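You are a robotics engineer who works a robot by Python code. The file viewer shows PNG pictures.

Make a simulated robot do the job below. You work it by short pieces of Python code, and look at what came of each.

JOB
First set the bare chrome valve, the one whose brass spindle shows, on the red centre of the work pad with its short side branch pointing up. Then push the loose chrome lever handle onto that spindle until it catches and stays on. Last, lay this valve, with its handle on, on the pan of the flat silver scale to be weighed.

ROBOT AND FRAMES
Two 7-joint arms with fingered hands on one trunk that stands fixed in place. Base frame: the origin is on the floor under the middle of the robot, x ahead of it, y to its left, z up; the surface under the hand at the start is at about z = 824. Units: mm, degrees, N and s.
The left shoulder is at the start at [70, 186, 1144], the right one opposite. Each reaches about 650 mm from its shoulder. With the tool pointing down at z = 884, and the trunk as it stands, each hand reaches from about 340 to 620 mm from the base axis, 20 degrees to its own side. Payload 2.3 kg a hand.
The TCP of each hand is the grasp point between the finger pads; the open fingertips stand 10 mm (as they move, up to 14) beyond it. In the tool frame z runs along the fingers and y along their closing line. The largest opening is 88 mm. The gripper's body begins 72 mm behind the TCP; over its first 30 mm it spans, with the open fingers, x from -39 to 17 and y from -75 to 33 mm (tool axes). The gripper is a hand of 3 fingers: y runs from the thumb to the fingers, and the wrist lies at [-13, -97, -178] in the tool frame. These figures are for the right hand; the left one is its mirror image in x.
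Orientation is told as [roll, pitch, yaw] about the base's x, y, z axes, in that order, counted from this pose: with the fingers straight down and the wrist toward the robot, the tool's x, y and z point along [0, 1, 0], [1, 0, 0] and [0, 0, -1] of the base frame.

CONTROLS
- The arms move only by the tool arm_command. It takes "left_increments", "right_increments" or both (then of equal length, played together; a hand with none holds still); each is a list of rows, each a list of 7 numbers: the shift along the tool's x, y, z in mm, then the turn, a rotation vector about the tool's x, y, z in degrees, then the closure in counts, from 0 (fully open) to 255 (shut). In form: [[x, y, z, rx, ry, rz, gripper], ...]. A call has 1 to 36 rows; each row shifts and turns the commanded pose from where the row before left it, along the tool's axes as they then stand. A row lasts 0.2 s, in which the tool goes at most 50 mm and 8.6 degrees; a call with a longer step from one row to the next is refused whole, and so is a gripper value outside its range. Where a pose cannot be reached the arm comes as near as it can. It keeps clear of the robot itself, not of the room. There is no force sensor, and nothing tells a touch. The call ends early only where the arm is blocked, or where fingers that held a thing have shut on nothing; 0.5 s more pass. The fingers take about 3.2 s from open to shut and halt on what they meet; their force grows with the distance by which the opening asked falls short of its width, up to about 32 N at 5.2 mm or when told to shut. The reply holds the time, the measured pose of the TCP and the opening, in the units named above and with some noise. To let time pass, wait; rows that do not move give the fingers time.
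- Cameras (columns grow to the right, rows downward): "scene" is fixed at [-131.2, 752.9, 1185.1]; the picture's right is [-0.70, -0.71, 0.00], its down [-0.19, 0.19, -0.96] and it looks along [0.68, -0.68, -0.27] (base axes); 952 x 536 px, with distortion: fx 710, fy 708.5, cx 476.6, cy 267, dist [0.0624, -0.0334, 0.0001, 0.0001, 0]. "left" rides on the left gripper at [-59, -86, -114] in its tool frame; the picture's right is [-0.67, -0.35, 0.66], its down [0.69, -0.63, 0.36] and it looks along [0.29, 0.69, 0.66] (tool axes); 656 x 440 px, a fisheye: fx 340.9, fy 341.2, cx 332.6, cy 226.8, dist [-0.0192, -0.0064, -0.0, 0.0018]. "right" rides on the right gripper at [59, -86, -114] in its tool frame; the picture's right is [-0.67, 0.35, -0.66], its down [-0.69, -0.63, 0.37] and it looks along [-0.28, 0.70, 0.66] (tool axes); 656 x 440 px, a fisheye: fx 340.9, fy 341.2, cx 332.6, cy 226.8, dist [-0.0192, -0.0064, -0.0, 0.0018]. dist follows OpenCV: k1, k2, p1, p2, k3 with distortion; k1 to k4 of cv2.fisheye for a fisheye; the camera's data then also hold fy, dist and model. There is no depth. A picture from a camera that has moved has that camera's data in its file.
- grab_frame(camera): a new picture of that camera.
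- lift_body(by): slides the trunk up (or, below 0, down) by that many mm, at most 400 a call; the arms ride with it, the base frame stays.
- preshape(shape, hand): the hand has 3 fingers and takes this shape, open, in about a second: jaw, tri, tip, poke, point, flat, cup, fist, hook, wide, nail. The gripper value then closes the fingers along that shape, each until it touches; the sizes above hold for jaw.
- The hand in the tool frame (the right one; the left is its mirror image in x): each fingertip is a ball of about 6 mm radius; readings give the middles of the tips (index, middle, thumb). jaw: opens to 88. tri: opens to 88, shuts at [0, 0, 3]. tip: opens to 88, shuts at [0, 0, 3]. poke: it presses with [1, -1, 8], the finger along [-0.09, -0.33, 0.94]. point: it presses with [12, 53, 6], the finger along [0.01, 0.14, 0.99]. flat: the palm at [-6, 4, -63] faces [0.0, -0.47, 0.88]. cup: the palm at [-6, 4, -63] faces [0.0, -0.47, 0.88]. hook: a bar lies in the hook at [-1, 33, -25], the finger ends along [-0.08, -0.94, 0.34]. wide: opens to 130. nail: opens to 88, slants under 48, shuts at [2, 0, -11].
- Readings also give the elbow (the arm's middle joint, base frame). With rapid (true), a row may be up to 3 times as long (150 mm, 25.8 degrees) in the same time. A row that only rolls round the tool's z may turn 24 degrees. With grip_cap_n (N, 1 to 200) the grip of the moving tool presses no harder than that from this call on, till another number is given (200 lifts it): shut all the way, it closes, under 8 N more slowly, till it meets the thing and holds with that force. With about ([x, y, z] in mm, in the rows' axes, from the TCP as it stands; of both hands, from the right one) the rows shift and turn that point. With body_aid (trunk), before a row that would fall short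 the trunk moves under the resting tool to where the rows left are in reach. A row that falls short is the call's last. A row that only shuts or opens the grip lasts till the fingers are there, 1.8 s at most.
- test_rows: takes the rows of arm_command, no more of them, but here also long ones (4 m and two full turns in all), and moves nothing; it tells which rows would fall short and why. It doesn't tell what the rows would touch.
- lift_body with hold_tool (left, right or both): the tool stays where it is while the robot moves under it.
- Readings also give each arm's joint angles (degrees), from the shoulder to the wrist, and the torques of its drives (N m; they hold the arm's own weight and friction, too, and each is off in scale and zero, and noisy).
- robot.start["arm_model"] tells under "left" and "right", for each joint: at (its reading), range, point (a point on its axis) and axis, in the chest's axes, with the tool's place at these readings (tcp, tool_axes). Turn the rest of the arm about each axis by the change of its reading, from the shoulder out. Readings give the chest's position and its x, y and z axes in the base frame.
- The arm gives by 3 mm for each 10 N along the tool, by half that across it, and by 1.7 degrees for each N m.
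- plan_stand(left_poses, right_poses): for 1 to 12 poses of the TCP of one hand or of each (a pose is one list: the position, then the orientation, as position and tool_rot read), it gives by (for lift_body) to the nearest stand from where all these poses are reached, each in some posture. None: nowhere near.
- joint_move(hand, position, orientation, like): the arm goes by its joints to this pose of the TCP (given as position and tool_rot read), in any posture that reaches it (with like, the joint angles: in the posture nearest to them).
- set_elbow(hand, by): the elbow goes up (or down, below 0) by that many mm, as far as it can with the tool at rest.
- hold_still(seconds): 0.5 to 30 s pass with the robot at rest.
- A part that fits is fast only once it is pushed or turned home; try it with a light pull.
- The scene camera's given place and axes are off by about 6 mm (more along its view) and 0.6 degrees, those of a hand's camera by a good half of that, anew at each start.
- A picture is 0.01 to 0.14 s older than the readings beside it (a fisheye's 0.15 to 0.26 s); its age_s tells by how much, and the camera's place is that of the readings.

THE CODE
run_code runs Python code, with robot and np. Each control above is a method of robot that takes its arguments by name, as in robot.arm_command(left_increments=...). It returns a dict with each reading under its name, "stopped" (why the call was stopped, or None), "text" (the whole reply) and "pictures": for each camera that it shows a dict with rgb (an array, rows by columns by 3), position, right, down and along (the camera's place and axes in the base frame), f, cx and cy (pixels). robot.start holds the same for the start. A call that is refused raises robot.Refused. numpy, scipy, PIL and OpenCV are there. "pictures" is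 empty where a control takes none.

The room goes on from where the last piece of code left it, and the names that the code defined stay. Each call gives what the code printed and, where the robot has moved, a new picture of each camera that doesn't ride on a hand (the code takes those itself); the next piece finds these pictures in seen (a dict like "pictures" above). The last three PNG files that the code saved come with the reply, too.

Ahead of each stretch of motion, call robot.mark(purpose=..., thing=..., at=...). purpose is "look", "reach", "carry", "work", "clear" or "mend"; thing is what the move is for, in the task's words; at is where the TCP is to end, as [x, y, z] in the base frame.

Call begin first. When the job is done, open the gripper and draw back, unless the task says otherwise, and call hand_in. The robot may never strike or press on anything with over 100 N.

Request:
begin()

```text
The code runs in /workdir/runs/start0.
t: 0.0
left_position: [350.9, 292.3, 1065.9]
left_tool_rot: [0.0, 0.1, 0.0]
left_width: 87.6
left_shape: jaw
left_fingertips: [[-5.0, 48.9, 1.6], [8.5, 49.5, 3.1], [-0.1, -49.7, 1.7]]
left_joint angles: [159.4, -16.3, -50.0, 127.8, -100.8, 49.3, 83.7]
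left_joint torques: [3.13, -1.03, -0.77, -1.29, 0.44, 0.14, 0.04]
left_elbow: [163.0, 136.4, 1350.1]
right_position: [430.4, -24.3, 1077.7]
right_tool_rot: [0.0, 0.0, 0.0]
right_width: 87.7
right_shape: jaw
right_fingertips: [[5.5, 48.2, 2.5], [-8.9, 50.3, 2.5], [-0.3, -50.1, 0.6]]
right_joint angles: [144.0, 9.7, 52.7, 100.0, 103.2, 54.3, -99.6]
right_joint torques: [4.94, 1.46, 1.57, -2.04, -0.23, -0.08, 0.03]
right_elbow: [215.8, -207.0, 1318.2]
trunk travel left (down, up): [-702.0, 138.0]
chest position: [5.2, 1.3, 1143.3]
chest axes: [[1.0, -0.0002, -0.0041], [0.0002, 1.0, -0.0008], [0.0041, 0.0008, 1.0]]
at 0 s; pictures: scene
```

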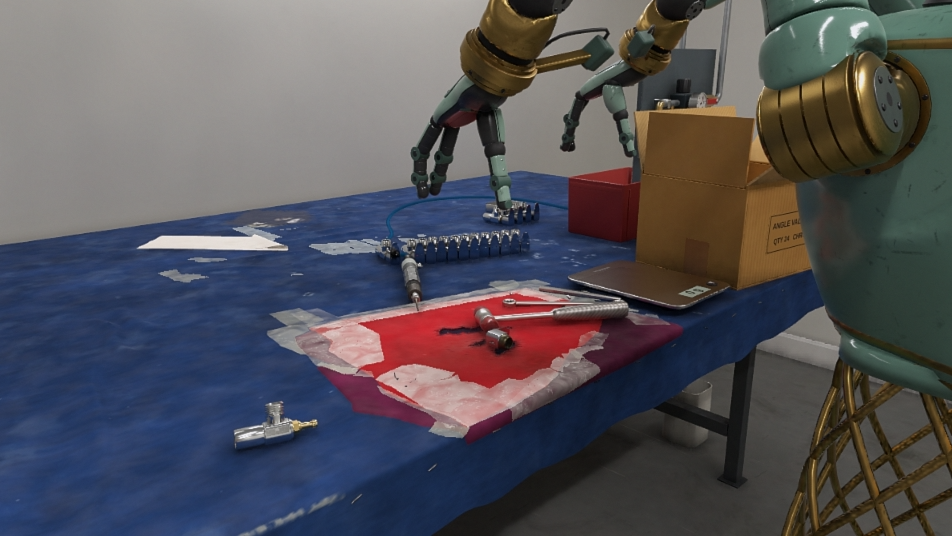

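```python
from PIL import Image
import cv2, os
print(robot.start.keys())
print(robot.start['arm_model'])
P={}
for c in ['scene','left','right']:
    r=robot.grab_frame(camera=c)
    p=r['pictures'][c]; P[c]=p
    print(c,{k:v for k,v in p.items() if k!='rgb'})
    im=Image.fromarray(p['rgb']); im=im.resize((im.width*2,im.height*2),Image.LANCZOS); im.save(f'{c}0.png')
```

```text
dict_keys(['stopped', 'text', 't', 'left_position', 'left_tool_rot', 'left_width', 'left_shape', 'left_fingertips', 'left_joint angles', 'left_joint torques', 'left_elbow', 'right_position', 'right_tool_rot', 'right_width', 'right_shape', 'right_fingertips', 'right_joint angles', 'right_joint torques', 'right_elbow', 'trunk travel left (down, up)', 'chest position', 'chest axes', 'pictures', 'arm_model'])
{'left': {'at': [159.43, -16.28, -49.98, 127.77, -100.79, 49.25, 83.73], 'range': [[-66.0, 170.0], [-23.0, 147.0], [-147.0, 147.0], [2.0, 144.0], [-164.0, 164.0], [-115.0, 115.0], [-172.0, 172.0]], 'point': [[65.3, 131.3, 0.1], [65.3, 185.0, 0.1], [88.2, 165.7, 61.9], [157.2, 137.6, 205.5], [195.2, 193.8, 183.2], [242.8, 301.9, 101.6], [276.2, 302.0, 57.9]], 'axis': [[0.0, -1.0, -0.0008], [-0.9377, -0.0003, 0.3474], [-0.3335, 0.281, -0.8999], [-0.6555, 0.6169, 0.4356], [-0.3313, -0.7532, 0.5682], [-0.7894, -0.1085, -0.6042], [-0.6078, -0.0002, 0.7941]], 'slides': [False, False, False, False, False, False, False], 'tcp': [341.0, 289.3, -75.5], 'tool_axes': [[0.0005, 1.0, 0.0006], [1.0, -0.0005, 0.0075], [0.0075, 0.0006, -1.0]]}, 'right': {'at': [143.97, 9.75, 52.73, 100.04, 103.25, 54.32, -99.56], 'range': [[-66.0, 170.0], [-23.0, 147.0], [-147.0, 147.0], [2.0, 144.0], [-164.0, 164.0], [-115.0, 115.0], [-172.0, 172.0]], 'point': [[65.3, -133.2, -0.1], [65.3, -186.9, -0.2], [104.8, -198.6, 54.7],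 [210.3, -207.7, 177.1], [256.8, -154.2, 168.6], [322.9, -39.0, 114.0], [356.4, -38.9, 70.3]], 'axis': [[0.0, -1.0, -0.0008], [0.8112, 0.0005, -0.5848], [0.5764, -0.1699, 0.7993], [-0.5856, 0.5963, 0.549], [0.4608, 0.8021, -0.3798], [-0.7834, 0.1665, -0.5989], [0.6076, 0.002, -0.7942]], 'slides': [False, False, False, False, False, False, False], 'tcp': [421.1, -25.9, -63.1], 'tool_axes': [[-0.0009, 1.0, 0.0018], [1.0, 0.0009, 0.0073], [0.0073, 0.0018, -1.0]]}}
scene {'position': array([-131.2,  752.9, 1185.1]), 'right': array([-0.7048, -0.7094,  0.    ]), 'down': array([-0.1928,  0.1915, -0.9624]), 'along': array([ 0.6827, -0.6783, -0.2718]), 'f': 710.0, 'cx': 476.6, 'cy': 267.0, 'fy': 708.5, 'dist': array([ 0.0624, -0.0334,  0.0001,  0.0001,  0.    ]), 'model': 'radial', 'age_s': 0.023}
left {'position': array([ 264.1,  233.7, 1178.7]), 'right': array([-0.351 , -0.6701, -0.654 ]), 'down': array([-0.6292,  0.6861, -0.3652]), 'along': array([ 0.6935,  0.2834, -0.6624]), 'f': 340.9, 'cx': 332.6, 'cy': 226.8, 'fy': 341.2, 'dist': array([-0.0192, -0.0064, -0.    ,  0.0018]), 'model': 'fisheye', 'age_s': 0.222}
right {'position': array([ 345.2,   33.4, 1191.3]), 'right': array([ 0.3497, -0.6705,  0.6543]), 'down': array([-0.6298, -0.6853, -0.3658]), 'along': array([ 0.6937, -0.2842, -0.6619]), 'f': 340.9, 'cx': 332.6, 'cy': 226.8, 'fy': 341.2, 'dist': array([-0.0192, -0.0064, -0.    ,  0.0018]), 'model': 'fisheye', 'age_s': 0.176}
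at 0 s; pictures: scene0.png, left0.png, right0.png
```

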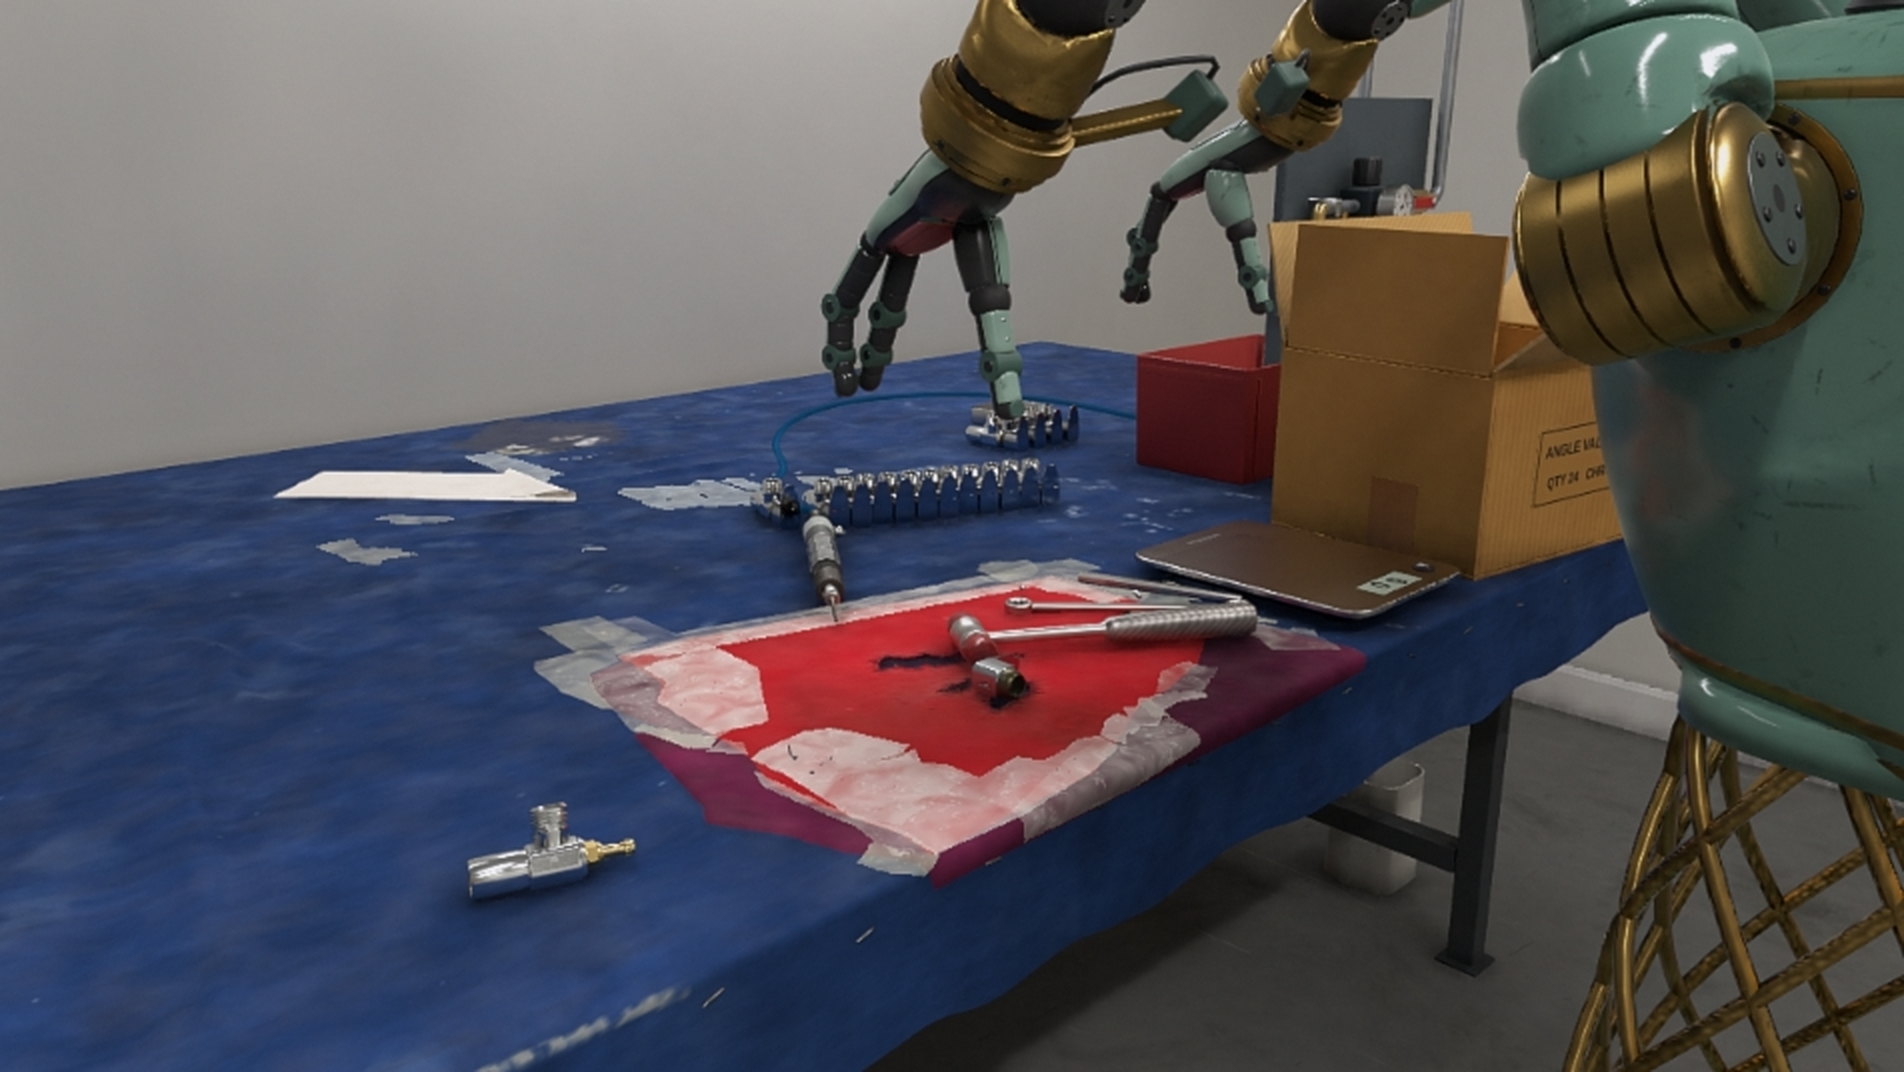

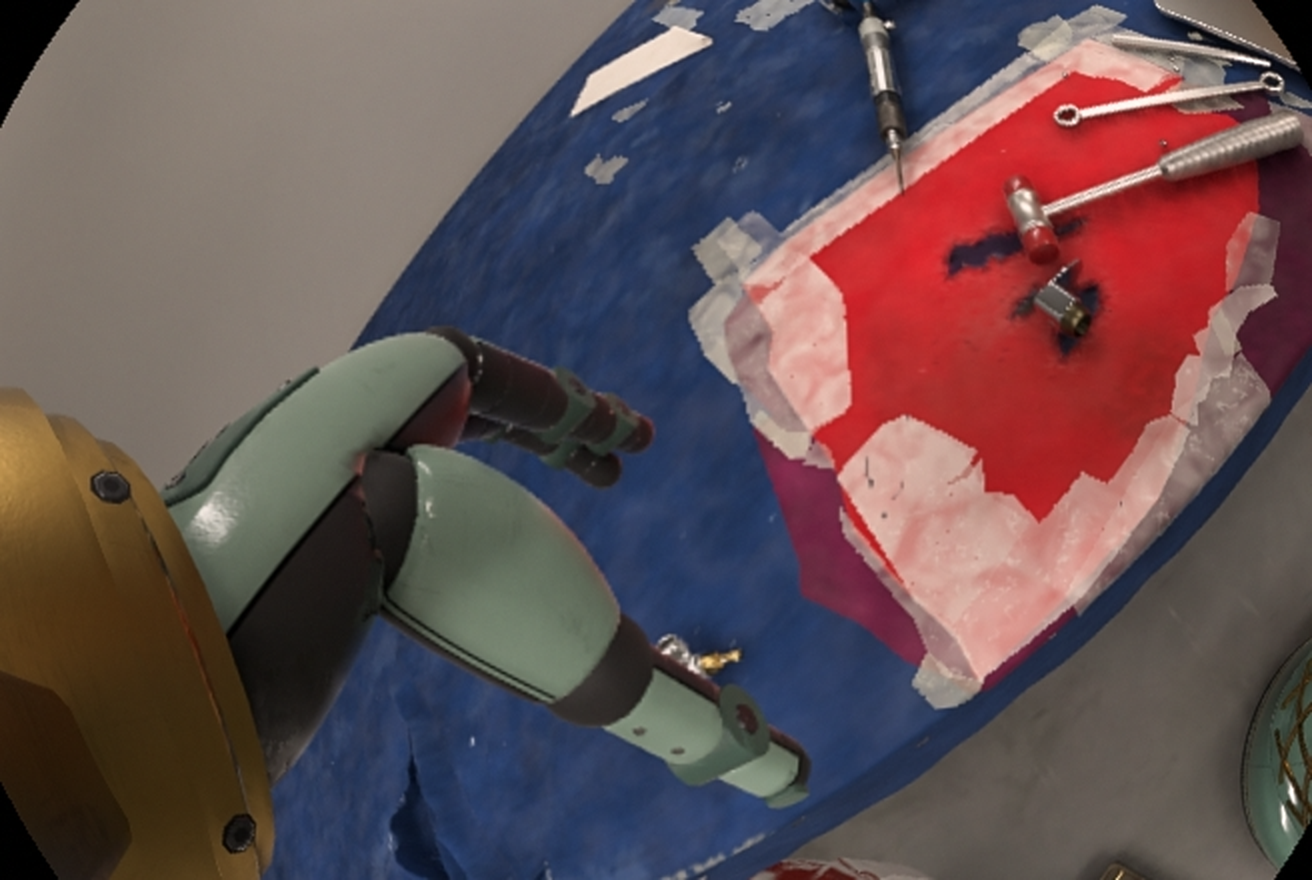

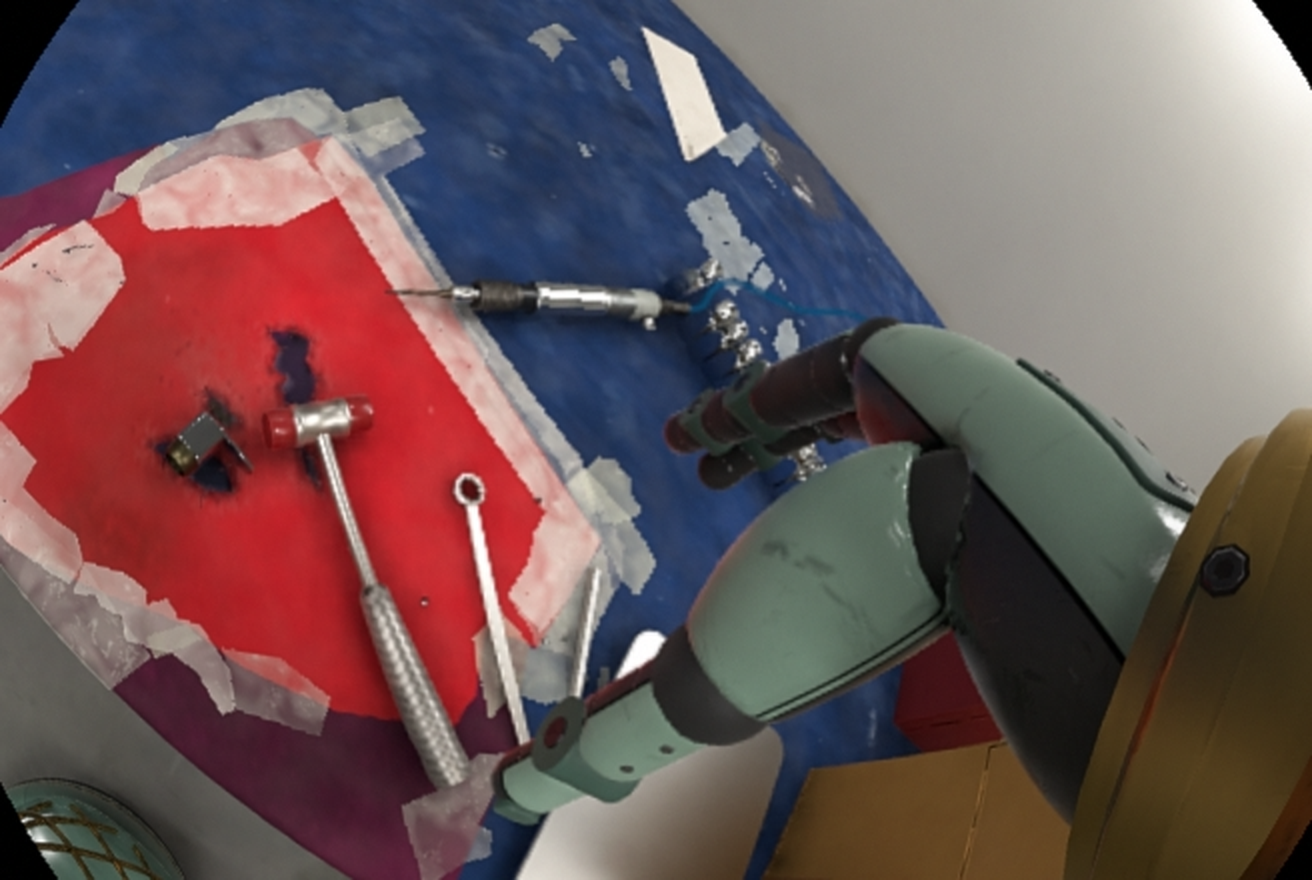

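```python
from scipy.spatial.transform import Rotation as Rot
def ray(p,u,v):
    K=np.array([[p['f'],0,p['cx']],[0,p['fy'],p['cy']],[0,0,1.]])
    pt=np.array([[[u,v]]],float)
    if p['model']=='fisheye': n=cv2.fisheye.undistortPoints(pt,K,np.array(p['dist'],float))[0,0]
    else: n=cv2.undistortPoints(pt,K,np.array(p['dist'],float))[0,0]
    d=n[0]*np.array(p['right'])+n[1]*np.array(p['down'])+np.array(p['along'])
    return np.array(p['position'],float),d/np.linalg.norm(d)
def onz(p,u,v,z):
    o,d=ray(p,u,v); return o+d*(z-o[2])/d[2]
def proj(p,X):
    X=np.atleast_2d(np.array(X,float))-p['position']
    c=np.stack([X@p['right'],X@p['down'],X@p['along']],1)
    k=p['dist']
    if p['model']=='fisheye':
        r=np.hypot(c[:,0],c[:,1]); th=np.arctan2(r,c[:,2])
        td=th*(1+k[0]*th**2+k[1]*th**4+k[2]*th**6+k[3]*th**8)
        s=td/np.maximum(r,1e-9); x=c[:,0]*s; y=c[:,1]*s
    else:
        x=c[:,0]/c[:,2]; y=c[:,1]/c[:,2]; r2=x*x+y*y
        f=1+k[0]*r2+k[1]*r2**2+k[4]*r2**3
        x,y=x*f+2*k[2]*x*y+k[3]*(r2+2*x*x), y*f+k[2]*(r2+2*y*y)+2*k[3]*x*y
    return np.stack([x*p['f']+p['cx'],y*p['fy']+p['cy']],1)
def tri(obs):
    A=np.zeros((3,3));b=np.zeros(3);R=[]
    for p,u,v in obs:
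        o,d=ray(p,u,v);M=np.eye(3)-np.outer(d,d);A+=M;b+=M@o;R.append((o,M))
    X=np.linalg.solve(A,b)
    return X,[float(np.linalg.norm(M@(X-o))) for o,M in R]
from PIL import ImageDraw
def crop(p,u0,v0,u1,v1,s,name,pts=None,grid=10,gamma=1.0,lines=None):
    a=p['rgb'][v0:v1,u0:u1]
    if gamma!=1: a=(255*(a/255.)**gamma).astype(np.uint8)
    im=Image.fromarray(a).resize(((u1-u0)*s,(v1-v0)*s),Image.BICUBIC)
    d=ImageDraw.Draw(im)
    f=lambda u,v:((u-u0+.5)*s,(v-v0+.5)*s)
    if grid:
        for u in range((u0+grid-1)//grid*grid,u1,grid):
            x=f(u,0)[0]; d.line([x,0,x,8],fill='yellow'); d.text((x+2,8),str(u),fill='yellow')
        for v in range((v0+grid-1)//grid*grid,v1,grid):
            y=f(0,v)[1]; d.line([0,y,8,y],fill='yellow'); d.text((10,y-5),str(v),fill='yellow')
    if pts is not None:
        for u,v in pts:
            x,y=f(u,v); d.ellipse([x-1.5,y-1.5,x+1.5,y+1.5],fill=(0,255,0))
    if lines is not None:
        for L in lines:
            d.line([f(u,v) for u,v in L],fill=(0,255,0),width=1)
    im.save(name); return im
crop(P['scene'],220,385,330,465,10,'a.png')
crop(P['scene'],460,295,540,365,12,'b.png')
crop(P['right'],65,185,145,255,12,'c.png')
```

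```text
at 0 s; pictures: a.png, b.png, c.png
```

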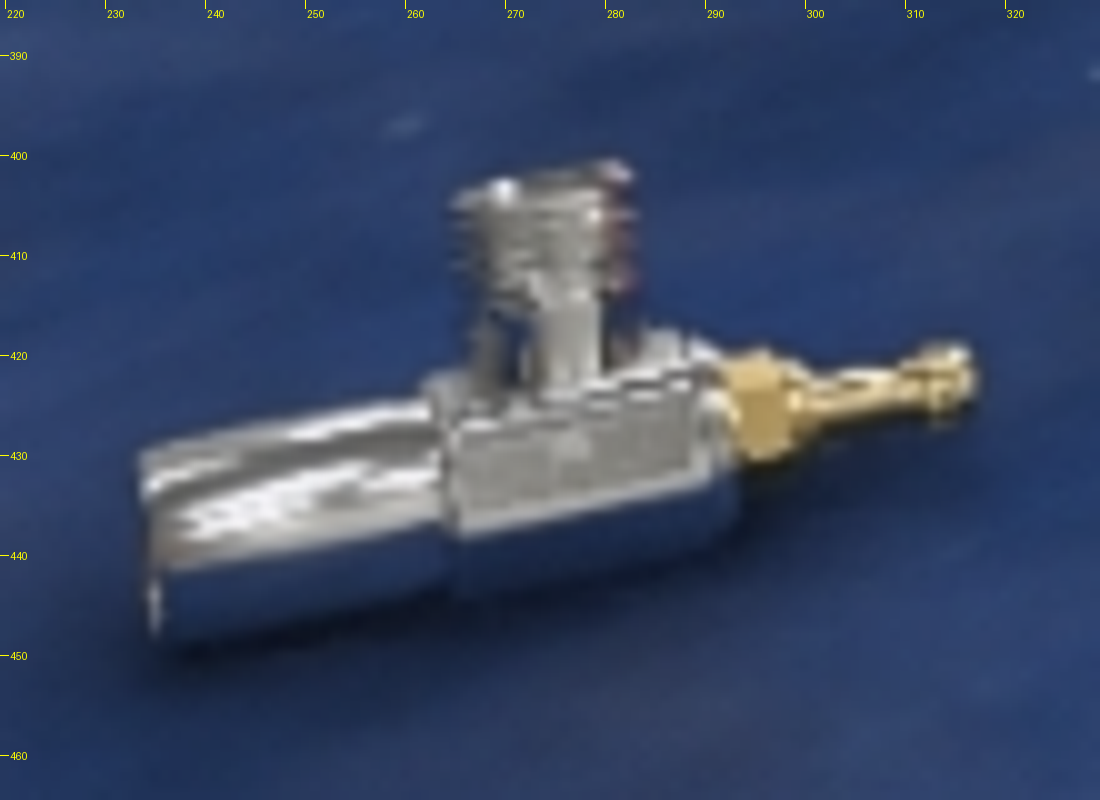

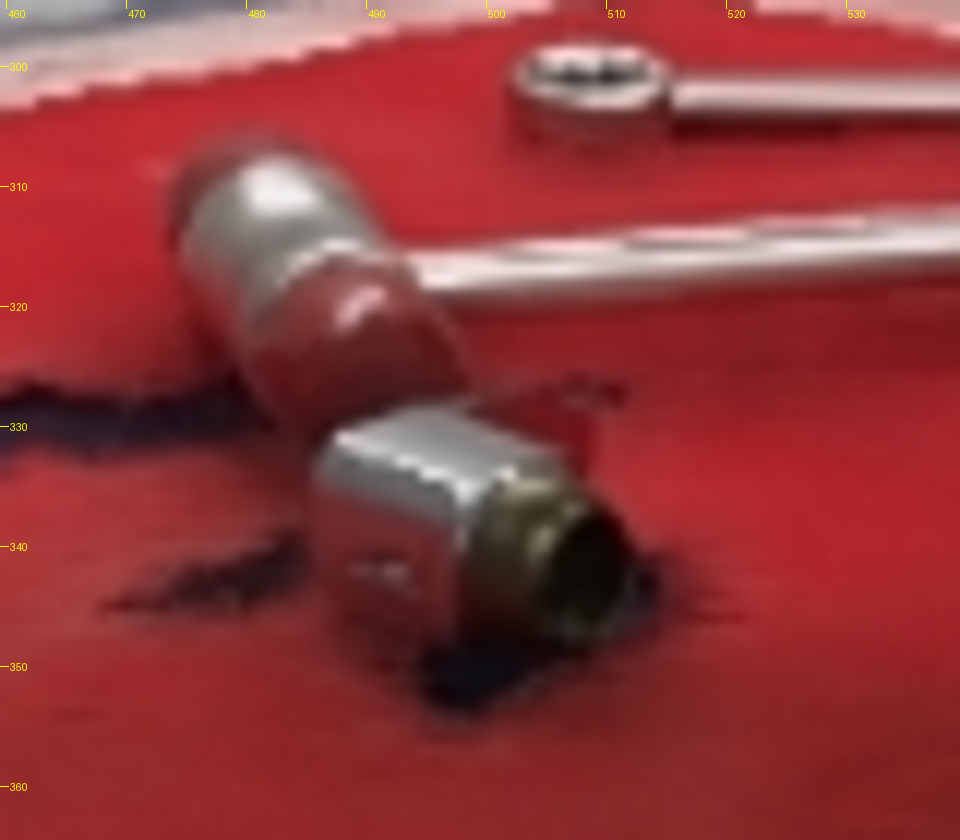

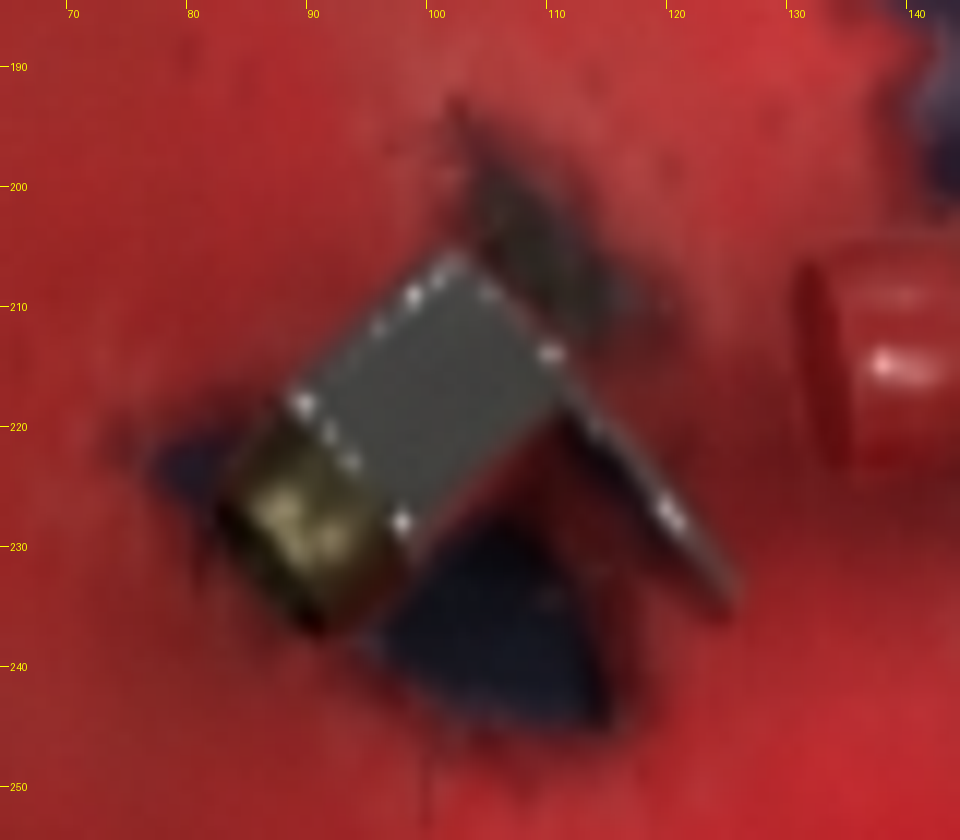

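```python
crop(P['left'],495,115,575,185,12,'a.png')
def ortho(p,x0,x1,y0,y1,z,s,name,step=20):
    xs=np.arange(x1,x0,-1/s); ys=np.arange(y1,y0,-1/s)
    Y,X=np.meshgrid(ys,xs)
    uv=proj(p,np.stack([X.ravel(),Y.ravel(),np.full(X.size,z)],1)).astype(np.float32)
    a=cv2.remap(p['rgb'],uv[:,0].reshape(X.shape),uv[:,1].reshape(X.shape),cv2.INTER_CUBIC)
    im=Image.fromarray(a); d=ImageDraw.Draw(im)
    for x in range(int(np.ceil(x0/step))*step,int(x1),step):
        v=(x1-x)*s; d.line([0,v,8,v],fill='yellow'); d.text((10,v-5),str(x),fill='yellow')
        for y in range(int(np.ceil(y0/step))*step,int(y1),step):
            u=(y1-y)*s; d.ellipse([u-1,v-1,u+1,v+1],fill='yellow')
    for y in range(int(np.ceil(y0/step))*step,int(y1),step):
        u=(y1-y)*s; d.line([u,0,u,8],fill='yellow'); d.text((u-8,10),str(y),fill='yellow')
    im.save(name); return im
ortho(P['scene'],200,800,-400,550,824,1.5,'b.png',50)
ortho(P['right'],200,800,-400,550,824,1.5,'c.png',50)
```

```text
at 0 s; pictures: a.png, b.png, c.png
```

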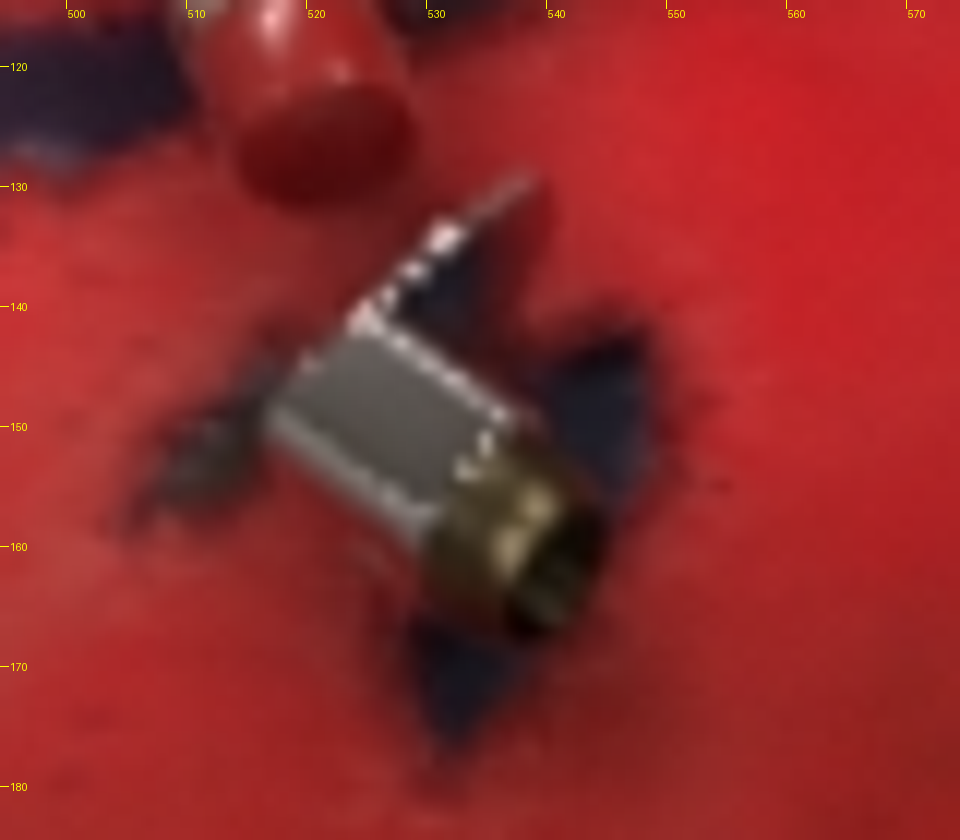

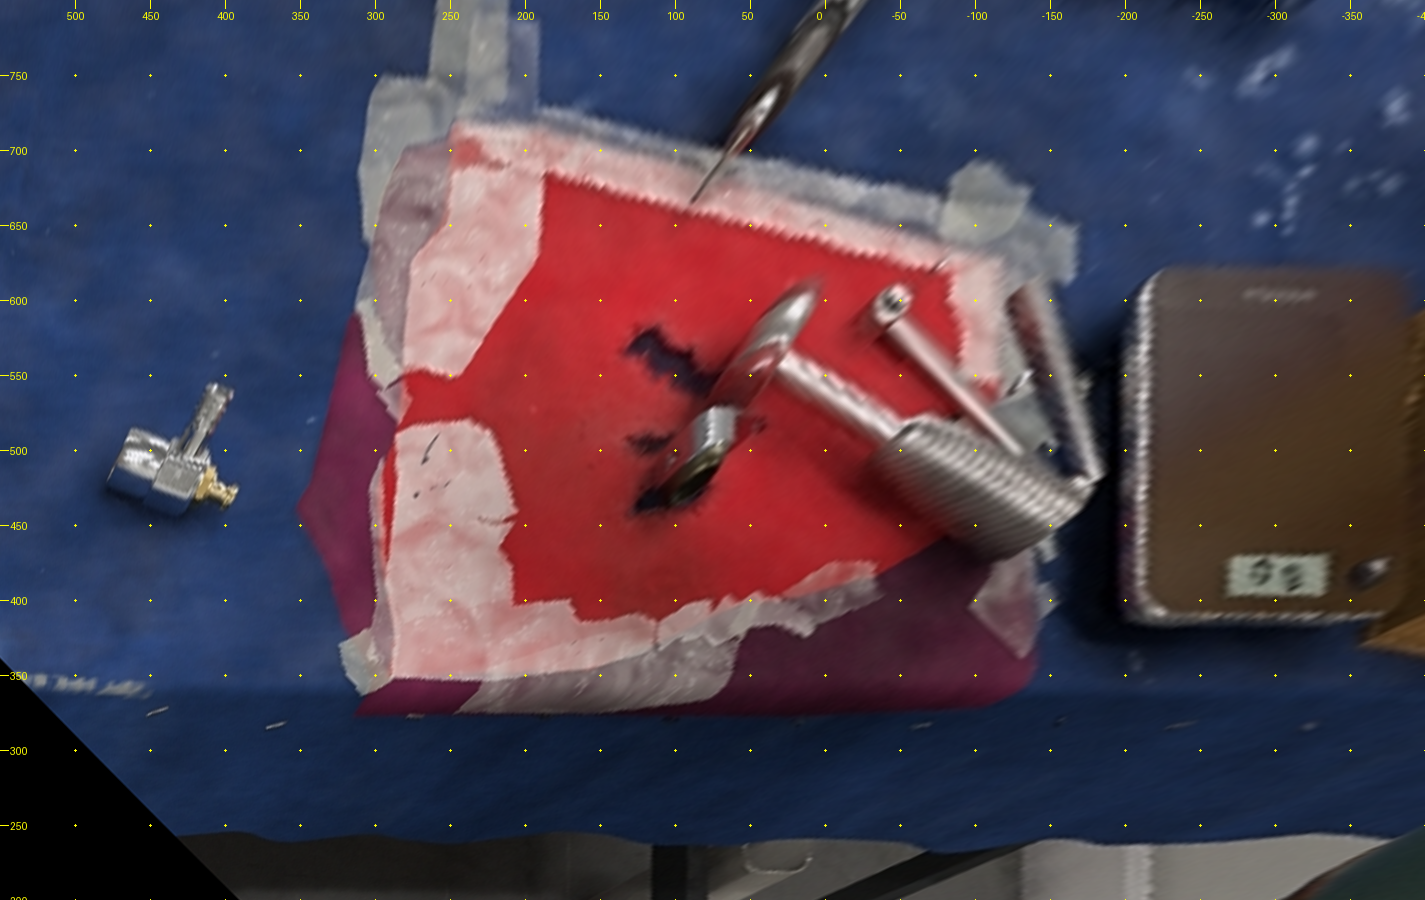

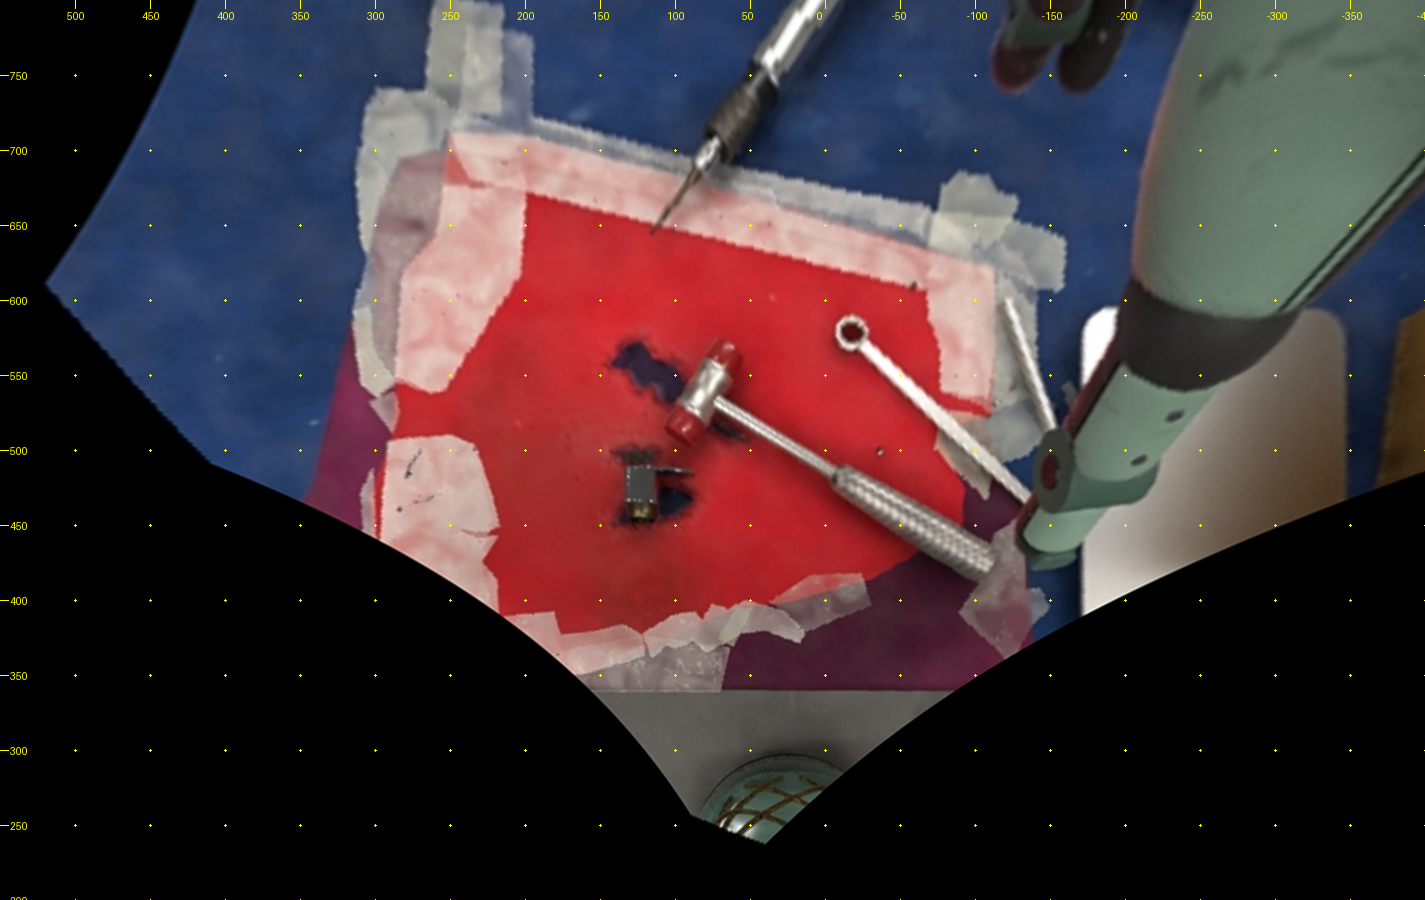

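```python
ortho(P['left'],320,760,-180,500,824,2,'a.png',50)
ortho(P['scene'],320,760,-180,500,824,2,'b.png',50)
ortho(P['right'],320,760,-180,500,824,2,'c.png',50)
```

```text
at 0 s; pictures: a.png, b.png, c.png
```

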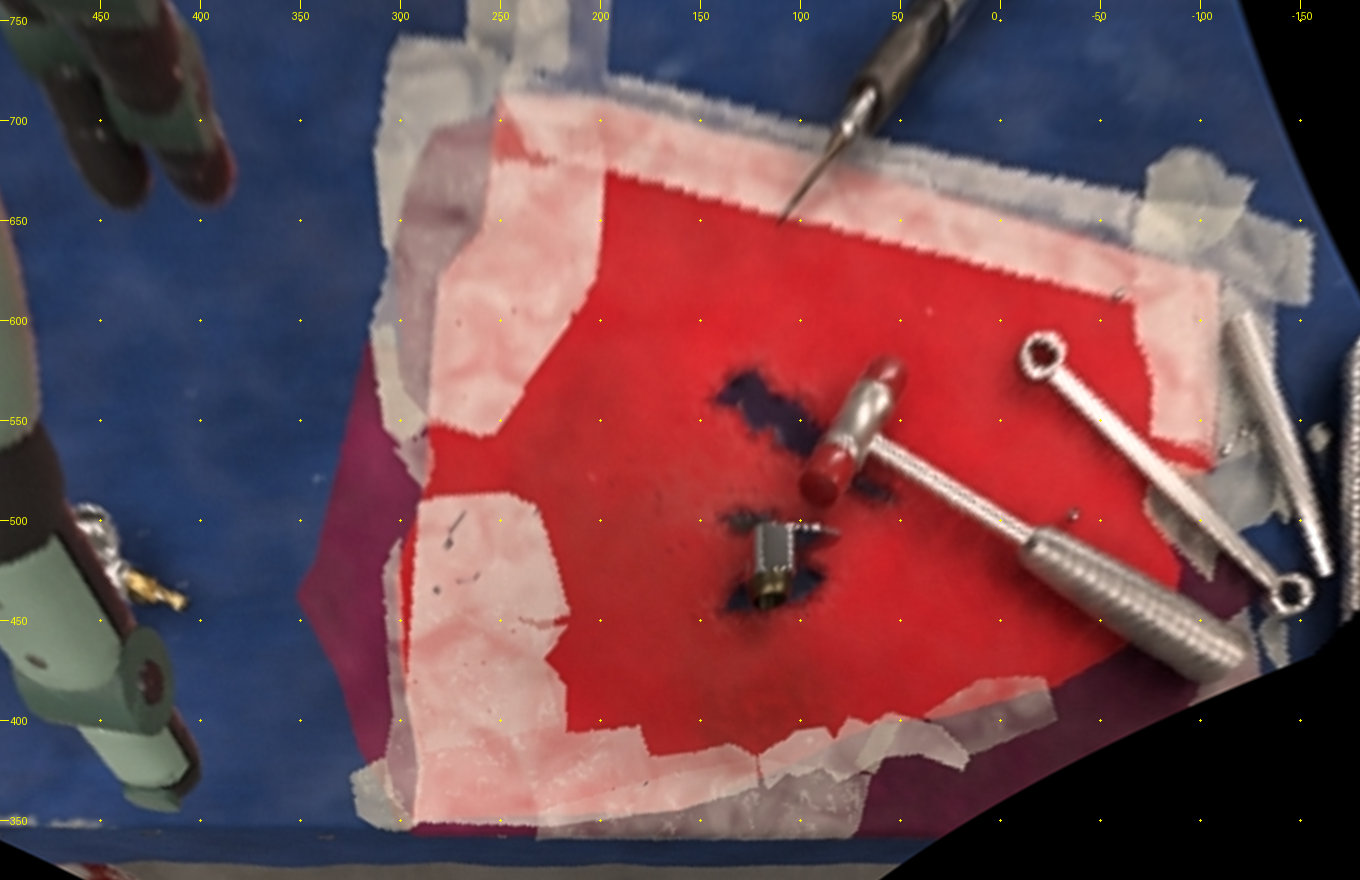

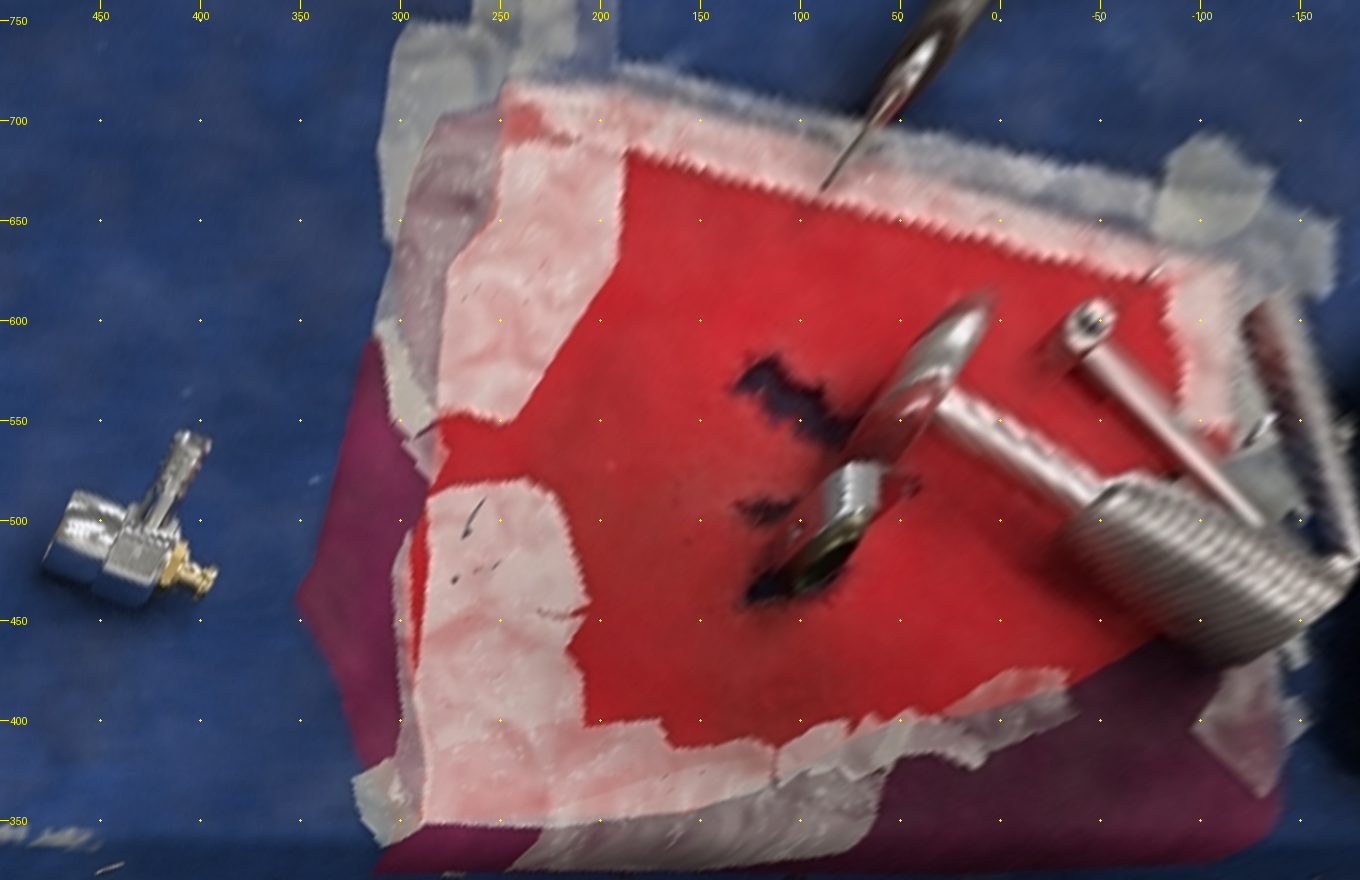

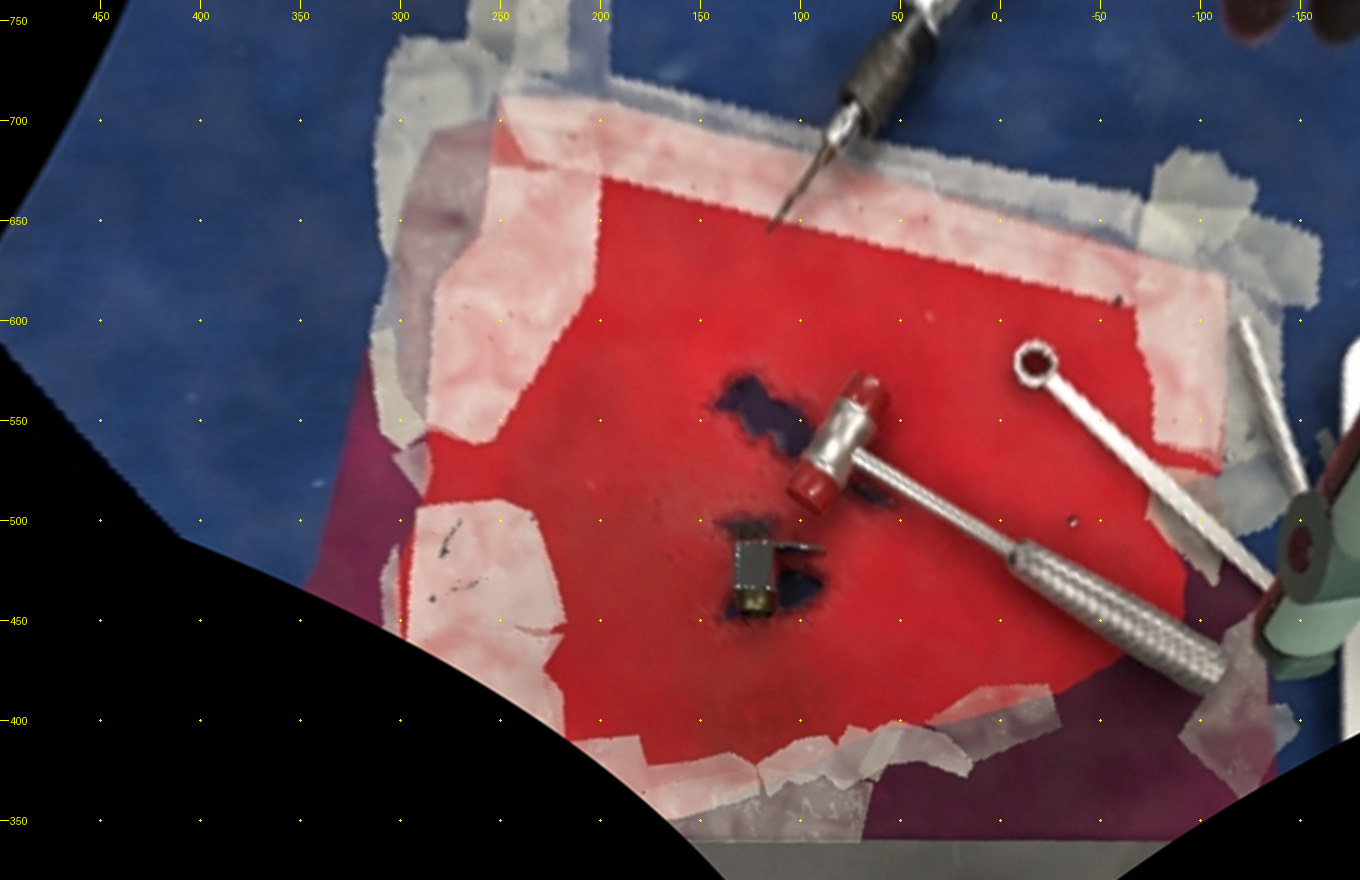

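```python
R0=np.array([[0,1,0],[1,0,0],[0,0,-1.]]).T
def rpy2R(a): return Rot.from_euler('xyz',a,degrees=True).as_matrix()@R0
def R2rpy(R): return Rot.from_matrix(R@R0.T).as_euler('xyz',degrees=True)
def shot(c,n=6):
    rs=[robot.grab_frame(camera=c) for _ in range(n)]
    ps=[r['pictures'][c] for r in rs]
    p=dict(ps[-1]); p['rgb']=np.mean([q['rgb'] for q in ps],0).round().astype(np.uint8)
    for k in ['position','right','down','along']: p[k]=np.mean([q[k] for q in ps],0)
    p['cam']=c; p['sd']=np.std([q['position'] for q in ps],0); p['r']=rs[-1]
    return p
S0={c:shot(c) for c in ['scene','left','right']}
for c in S0: print(c,S0[c]['position'],S0[c]['sd'])
print(S0['left']['r']['text']); print(S0['left']['r'].keys())
def orth_arr(p,cx,cy,z,h,s):
    g=np.arange(-h*s,h*s+1)/s
    Y,X=np.meshgrid(cy+g,cx+g)
    uv=proj(p,np.stack([X.ravel(),Y.ravel(),np.full(X.size,z)],1)).astype(np.float32)
    H,W=p['rgb'].shape[:2]
    if uv.min()<1 or uv[:,0].max()>W-2 or uv[:,1].max()>H-2: return None
    a=cv2.remap(p['rgb'],uv[:,0].reshape(X.shape),uv[:,1].reshape(X.shape),cv2.INTER_CUBIC).astype(np.float32)
    return cv2.GaussianBlur(a,(0,0),1.0*s)
def match(pa,pb,x,y,z,h=13,m=14,s=2):
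    A=orth_arr(pa,x,y,z,h,s);B=orth_arr(pb,x,y,z,h+m,s)
    if A is None or B is None: return None
    r=cv2.matchTemplate(B,A,cv2.TM_CCOEFF_NORMED); i,j=np.unravel_index(r.argmax(),r.shape)
    if i in(0,r.shape[0]-1) or j in (0,r.shape[1]-1): return None
    g=np.array([r[i+1,j]-r[i-1,j],r[i,j+1]-r[i,j-1]])/2
    hxy=(r[i+1,j+1]-r[i+1,j-1]-r[i-1,j+1]+r[i-1,j-1])/4
    Hh=np.array([[r[i+1,j]+r[i-1,j]-2*r[i,j],hxy],[hxy,r[i,j+1]+r[i,j-1]-2*r[i,j]]])
    try: d=-np.linalg.solve(Hh,g)
    except: return None
    if np.abs(d).max()>1.5: return None
    return r[i,j],proj(pb,[x+(i+d[0])/s-m,y+(j+d[1])/s-m,z])[0]
# hand-picked flat features (x,y in the left map) : 0 table, 1 pad
F=[(674,197,1),(615,202,1),(543,254,1),(510,235,1),(448,218,1),(430,226,1),(395,216,1),(396,180,1),(383,174,1),(382,121,1),(398,80,1),(420,-22,1),(572,127,1),(560,140,1),(492,274,1),(466,280,1),(402,35,1),(501,136,1),
   (740,302,0),(521,341,0),(463,350,0),(373,322,0),(723,196,0),(683,-85,0),(668,-125,0),(644,-154,0),(610,-153,0),(664,-74,0),(590,313,0),(741,266,0)]
OBS=[]
for k,(x,y,t) in enumerate(F):
    z=824+3*t
    o,d=np.array(S0['left']['position']),None
    uv=proj(S0['left'],[x,y,824])[0]; X=onz(S0['left'],*uv,z)
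    ob=[(S0['left'],*uv)]; sc=[]
    for c in ['right','scene']:
        m=match(S0['left'],S0[c],X[0],X[1],z)
        if m and m[0]>0.8: ob.append((S0[c],*m[1])); sc.append((c,round(float(m[0]),2)))
    if len(ob)>1:
        Xt,e=tri(ob); print(k,t,Xt.round(1),np.round(e,1),sc); OBS.append((t,Xt,ob))
```

```text
scene [-131.2  752.9 1185.1] [2.84217094e-14 0.00000000e+00 2.27373675e-13]
left [ 264.1  233.7 1178.7] [5.68434189e-14 2.84217094e-14 0.00000000e+00]
right [ 345.2   33.4 1191.3] [0. 0. 0.]
taken
dict_keys(['stopped', 'text', 'taken', 'pictures'])
0 1 [667.7 197.2 829.9] [0.5 1.3 1.4] [('right', 0.99), ('scene', 0.99)]
1 1 [609.4 201.8 829.8] [0.8 1.4 1.2] [('right', 0.99), ('scene', 0.99)]
2 1 [537.4 253.5 830. ] [0.8 1.3 0.5] [('right', 1.0), ('scene', 1.0)]
3 1 [505.  234.5 829.8] [1.  1.2 0.2] [('right', 1.0), ('scene', 0.99)]
4 1 [443.5 217.5 829.7] [1.6 1.3 0.3] [('right', 1.0), ('scene', 1.0)]
5 1 [426.3 225.5 830. ] [1.1 1.1] [('scene', 0.99)]
6 1 [391.9 215.5 829.3] [1.3 1.3] [('scene', 1.0)]
7 1 [392.6 180.1 830. ] [1.4 1.4] [('scene', 0.99)]
8 1 [379.7 174.1 829.9] [1.6 1.6] [('scene', 0.99)]
9 1 [378.6 120.9 828.6] [2.4 1.6 0.9] [('right', 0.99), ('scene', 0.97)]
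10 1 [394.7  79.9 828. ] [2.6 1.5 1.2] [('right', 1.0), ('scene', 0.96)]
11 1 [417.2 -22.1 827.2] [2.6 2.  0.9] [('right', 1.0), ('scene', 0.96)]
12 1 [567.5 127.2 828.9] [1.3 1.3 0.7] [('right', 1.0), ('scene', 0.97)]
13 1 [555.4 140.2 828.9] [1.2 1.4 0.6] [('right', 0.99), ('scene', 0.98)]
14 1 [486.8 273.  829.9] [1.2 1.3 0.1] [('right', 0.96), ('scene', 0.97)]
15 1 [462.3 279.  829.8] [0.5 0.5] [('scene', 0.95)]
16 1 [399.   34.5 827.1] [2.8 1.3 1.6] [('right', 0.99), ('scene', 0.97)]
17 1 [496.9 136.4 829. ] [1.3 0.9 0.5] [('right', 0.94), ('scene', 0.96)]
18 0 [739.3 301.7 825.5] [0.8 1.1 1.7] [('right', 0.99), ('scene', 0.99)]
19 0 [519.9 341.3 824. ] [1.  1.3 0.6] [('right', 1.0), ('scene', 0.98)]
20 0 [463.1 350.1 823.3] [0.3 0.3] [('scene', 0.99)]
21 0 [372.3 321.5 823.8] [0.9 0.9] [('scene', 0.99)]
22 0 [721.9 195.6 825.6] [0.8 1.3 1.5] [('right', 0.98), ('scene', 0.98)]
23 0 [680.8 -85.6 826.6] [2.3 1.6 1.2] [('right', 0.99), ('scene', 0.99)]
24 0 [ 664.7 -124.9  827.3] [2.5 1.5 1.3] [('right', 0.99), ('scene', 0.98)]
26 0 [ 607.4 -153.8  826.8] [3.  1.5 1.6] [('right', 0.99), ('scene', 0.97)]
27 0 [661.7 -74.7 826.4] [2.3 1.7 1.2] [('right', 0.99), ('scene', 0.98)]
28 0 [587.9 313.4 825.9] [0.8 2.  2. ] [('right', 0.99), ('scene', 0.97)]
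29 0 [741.4 266.4 824.9] [1.  1.2 2.2] [('right', 0.99), ('scene', 0.99)]
at 0 s; pictures: none, as the robot has not moved
```

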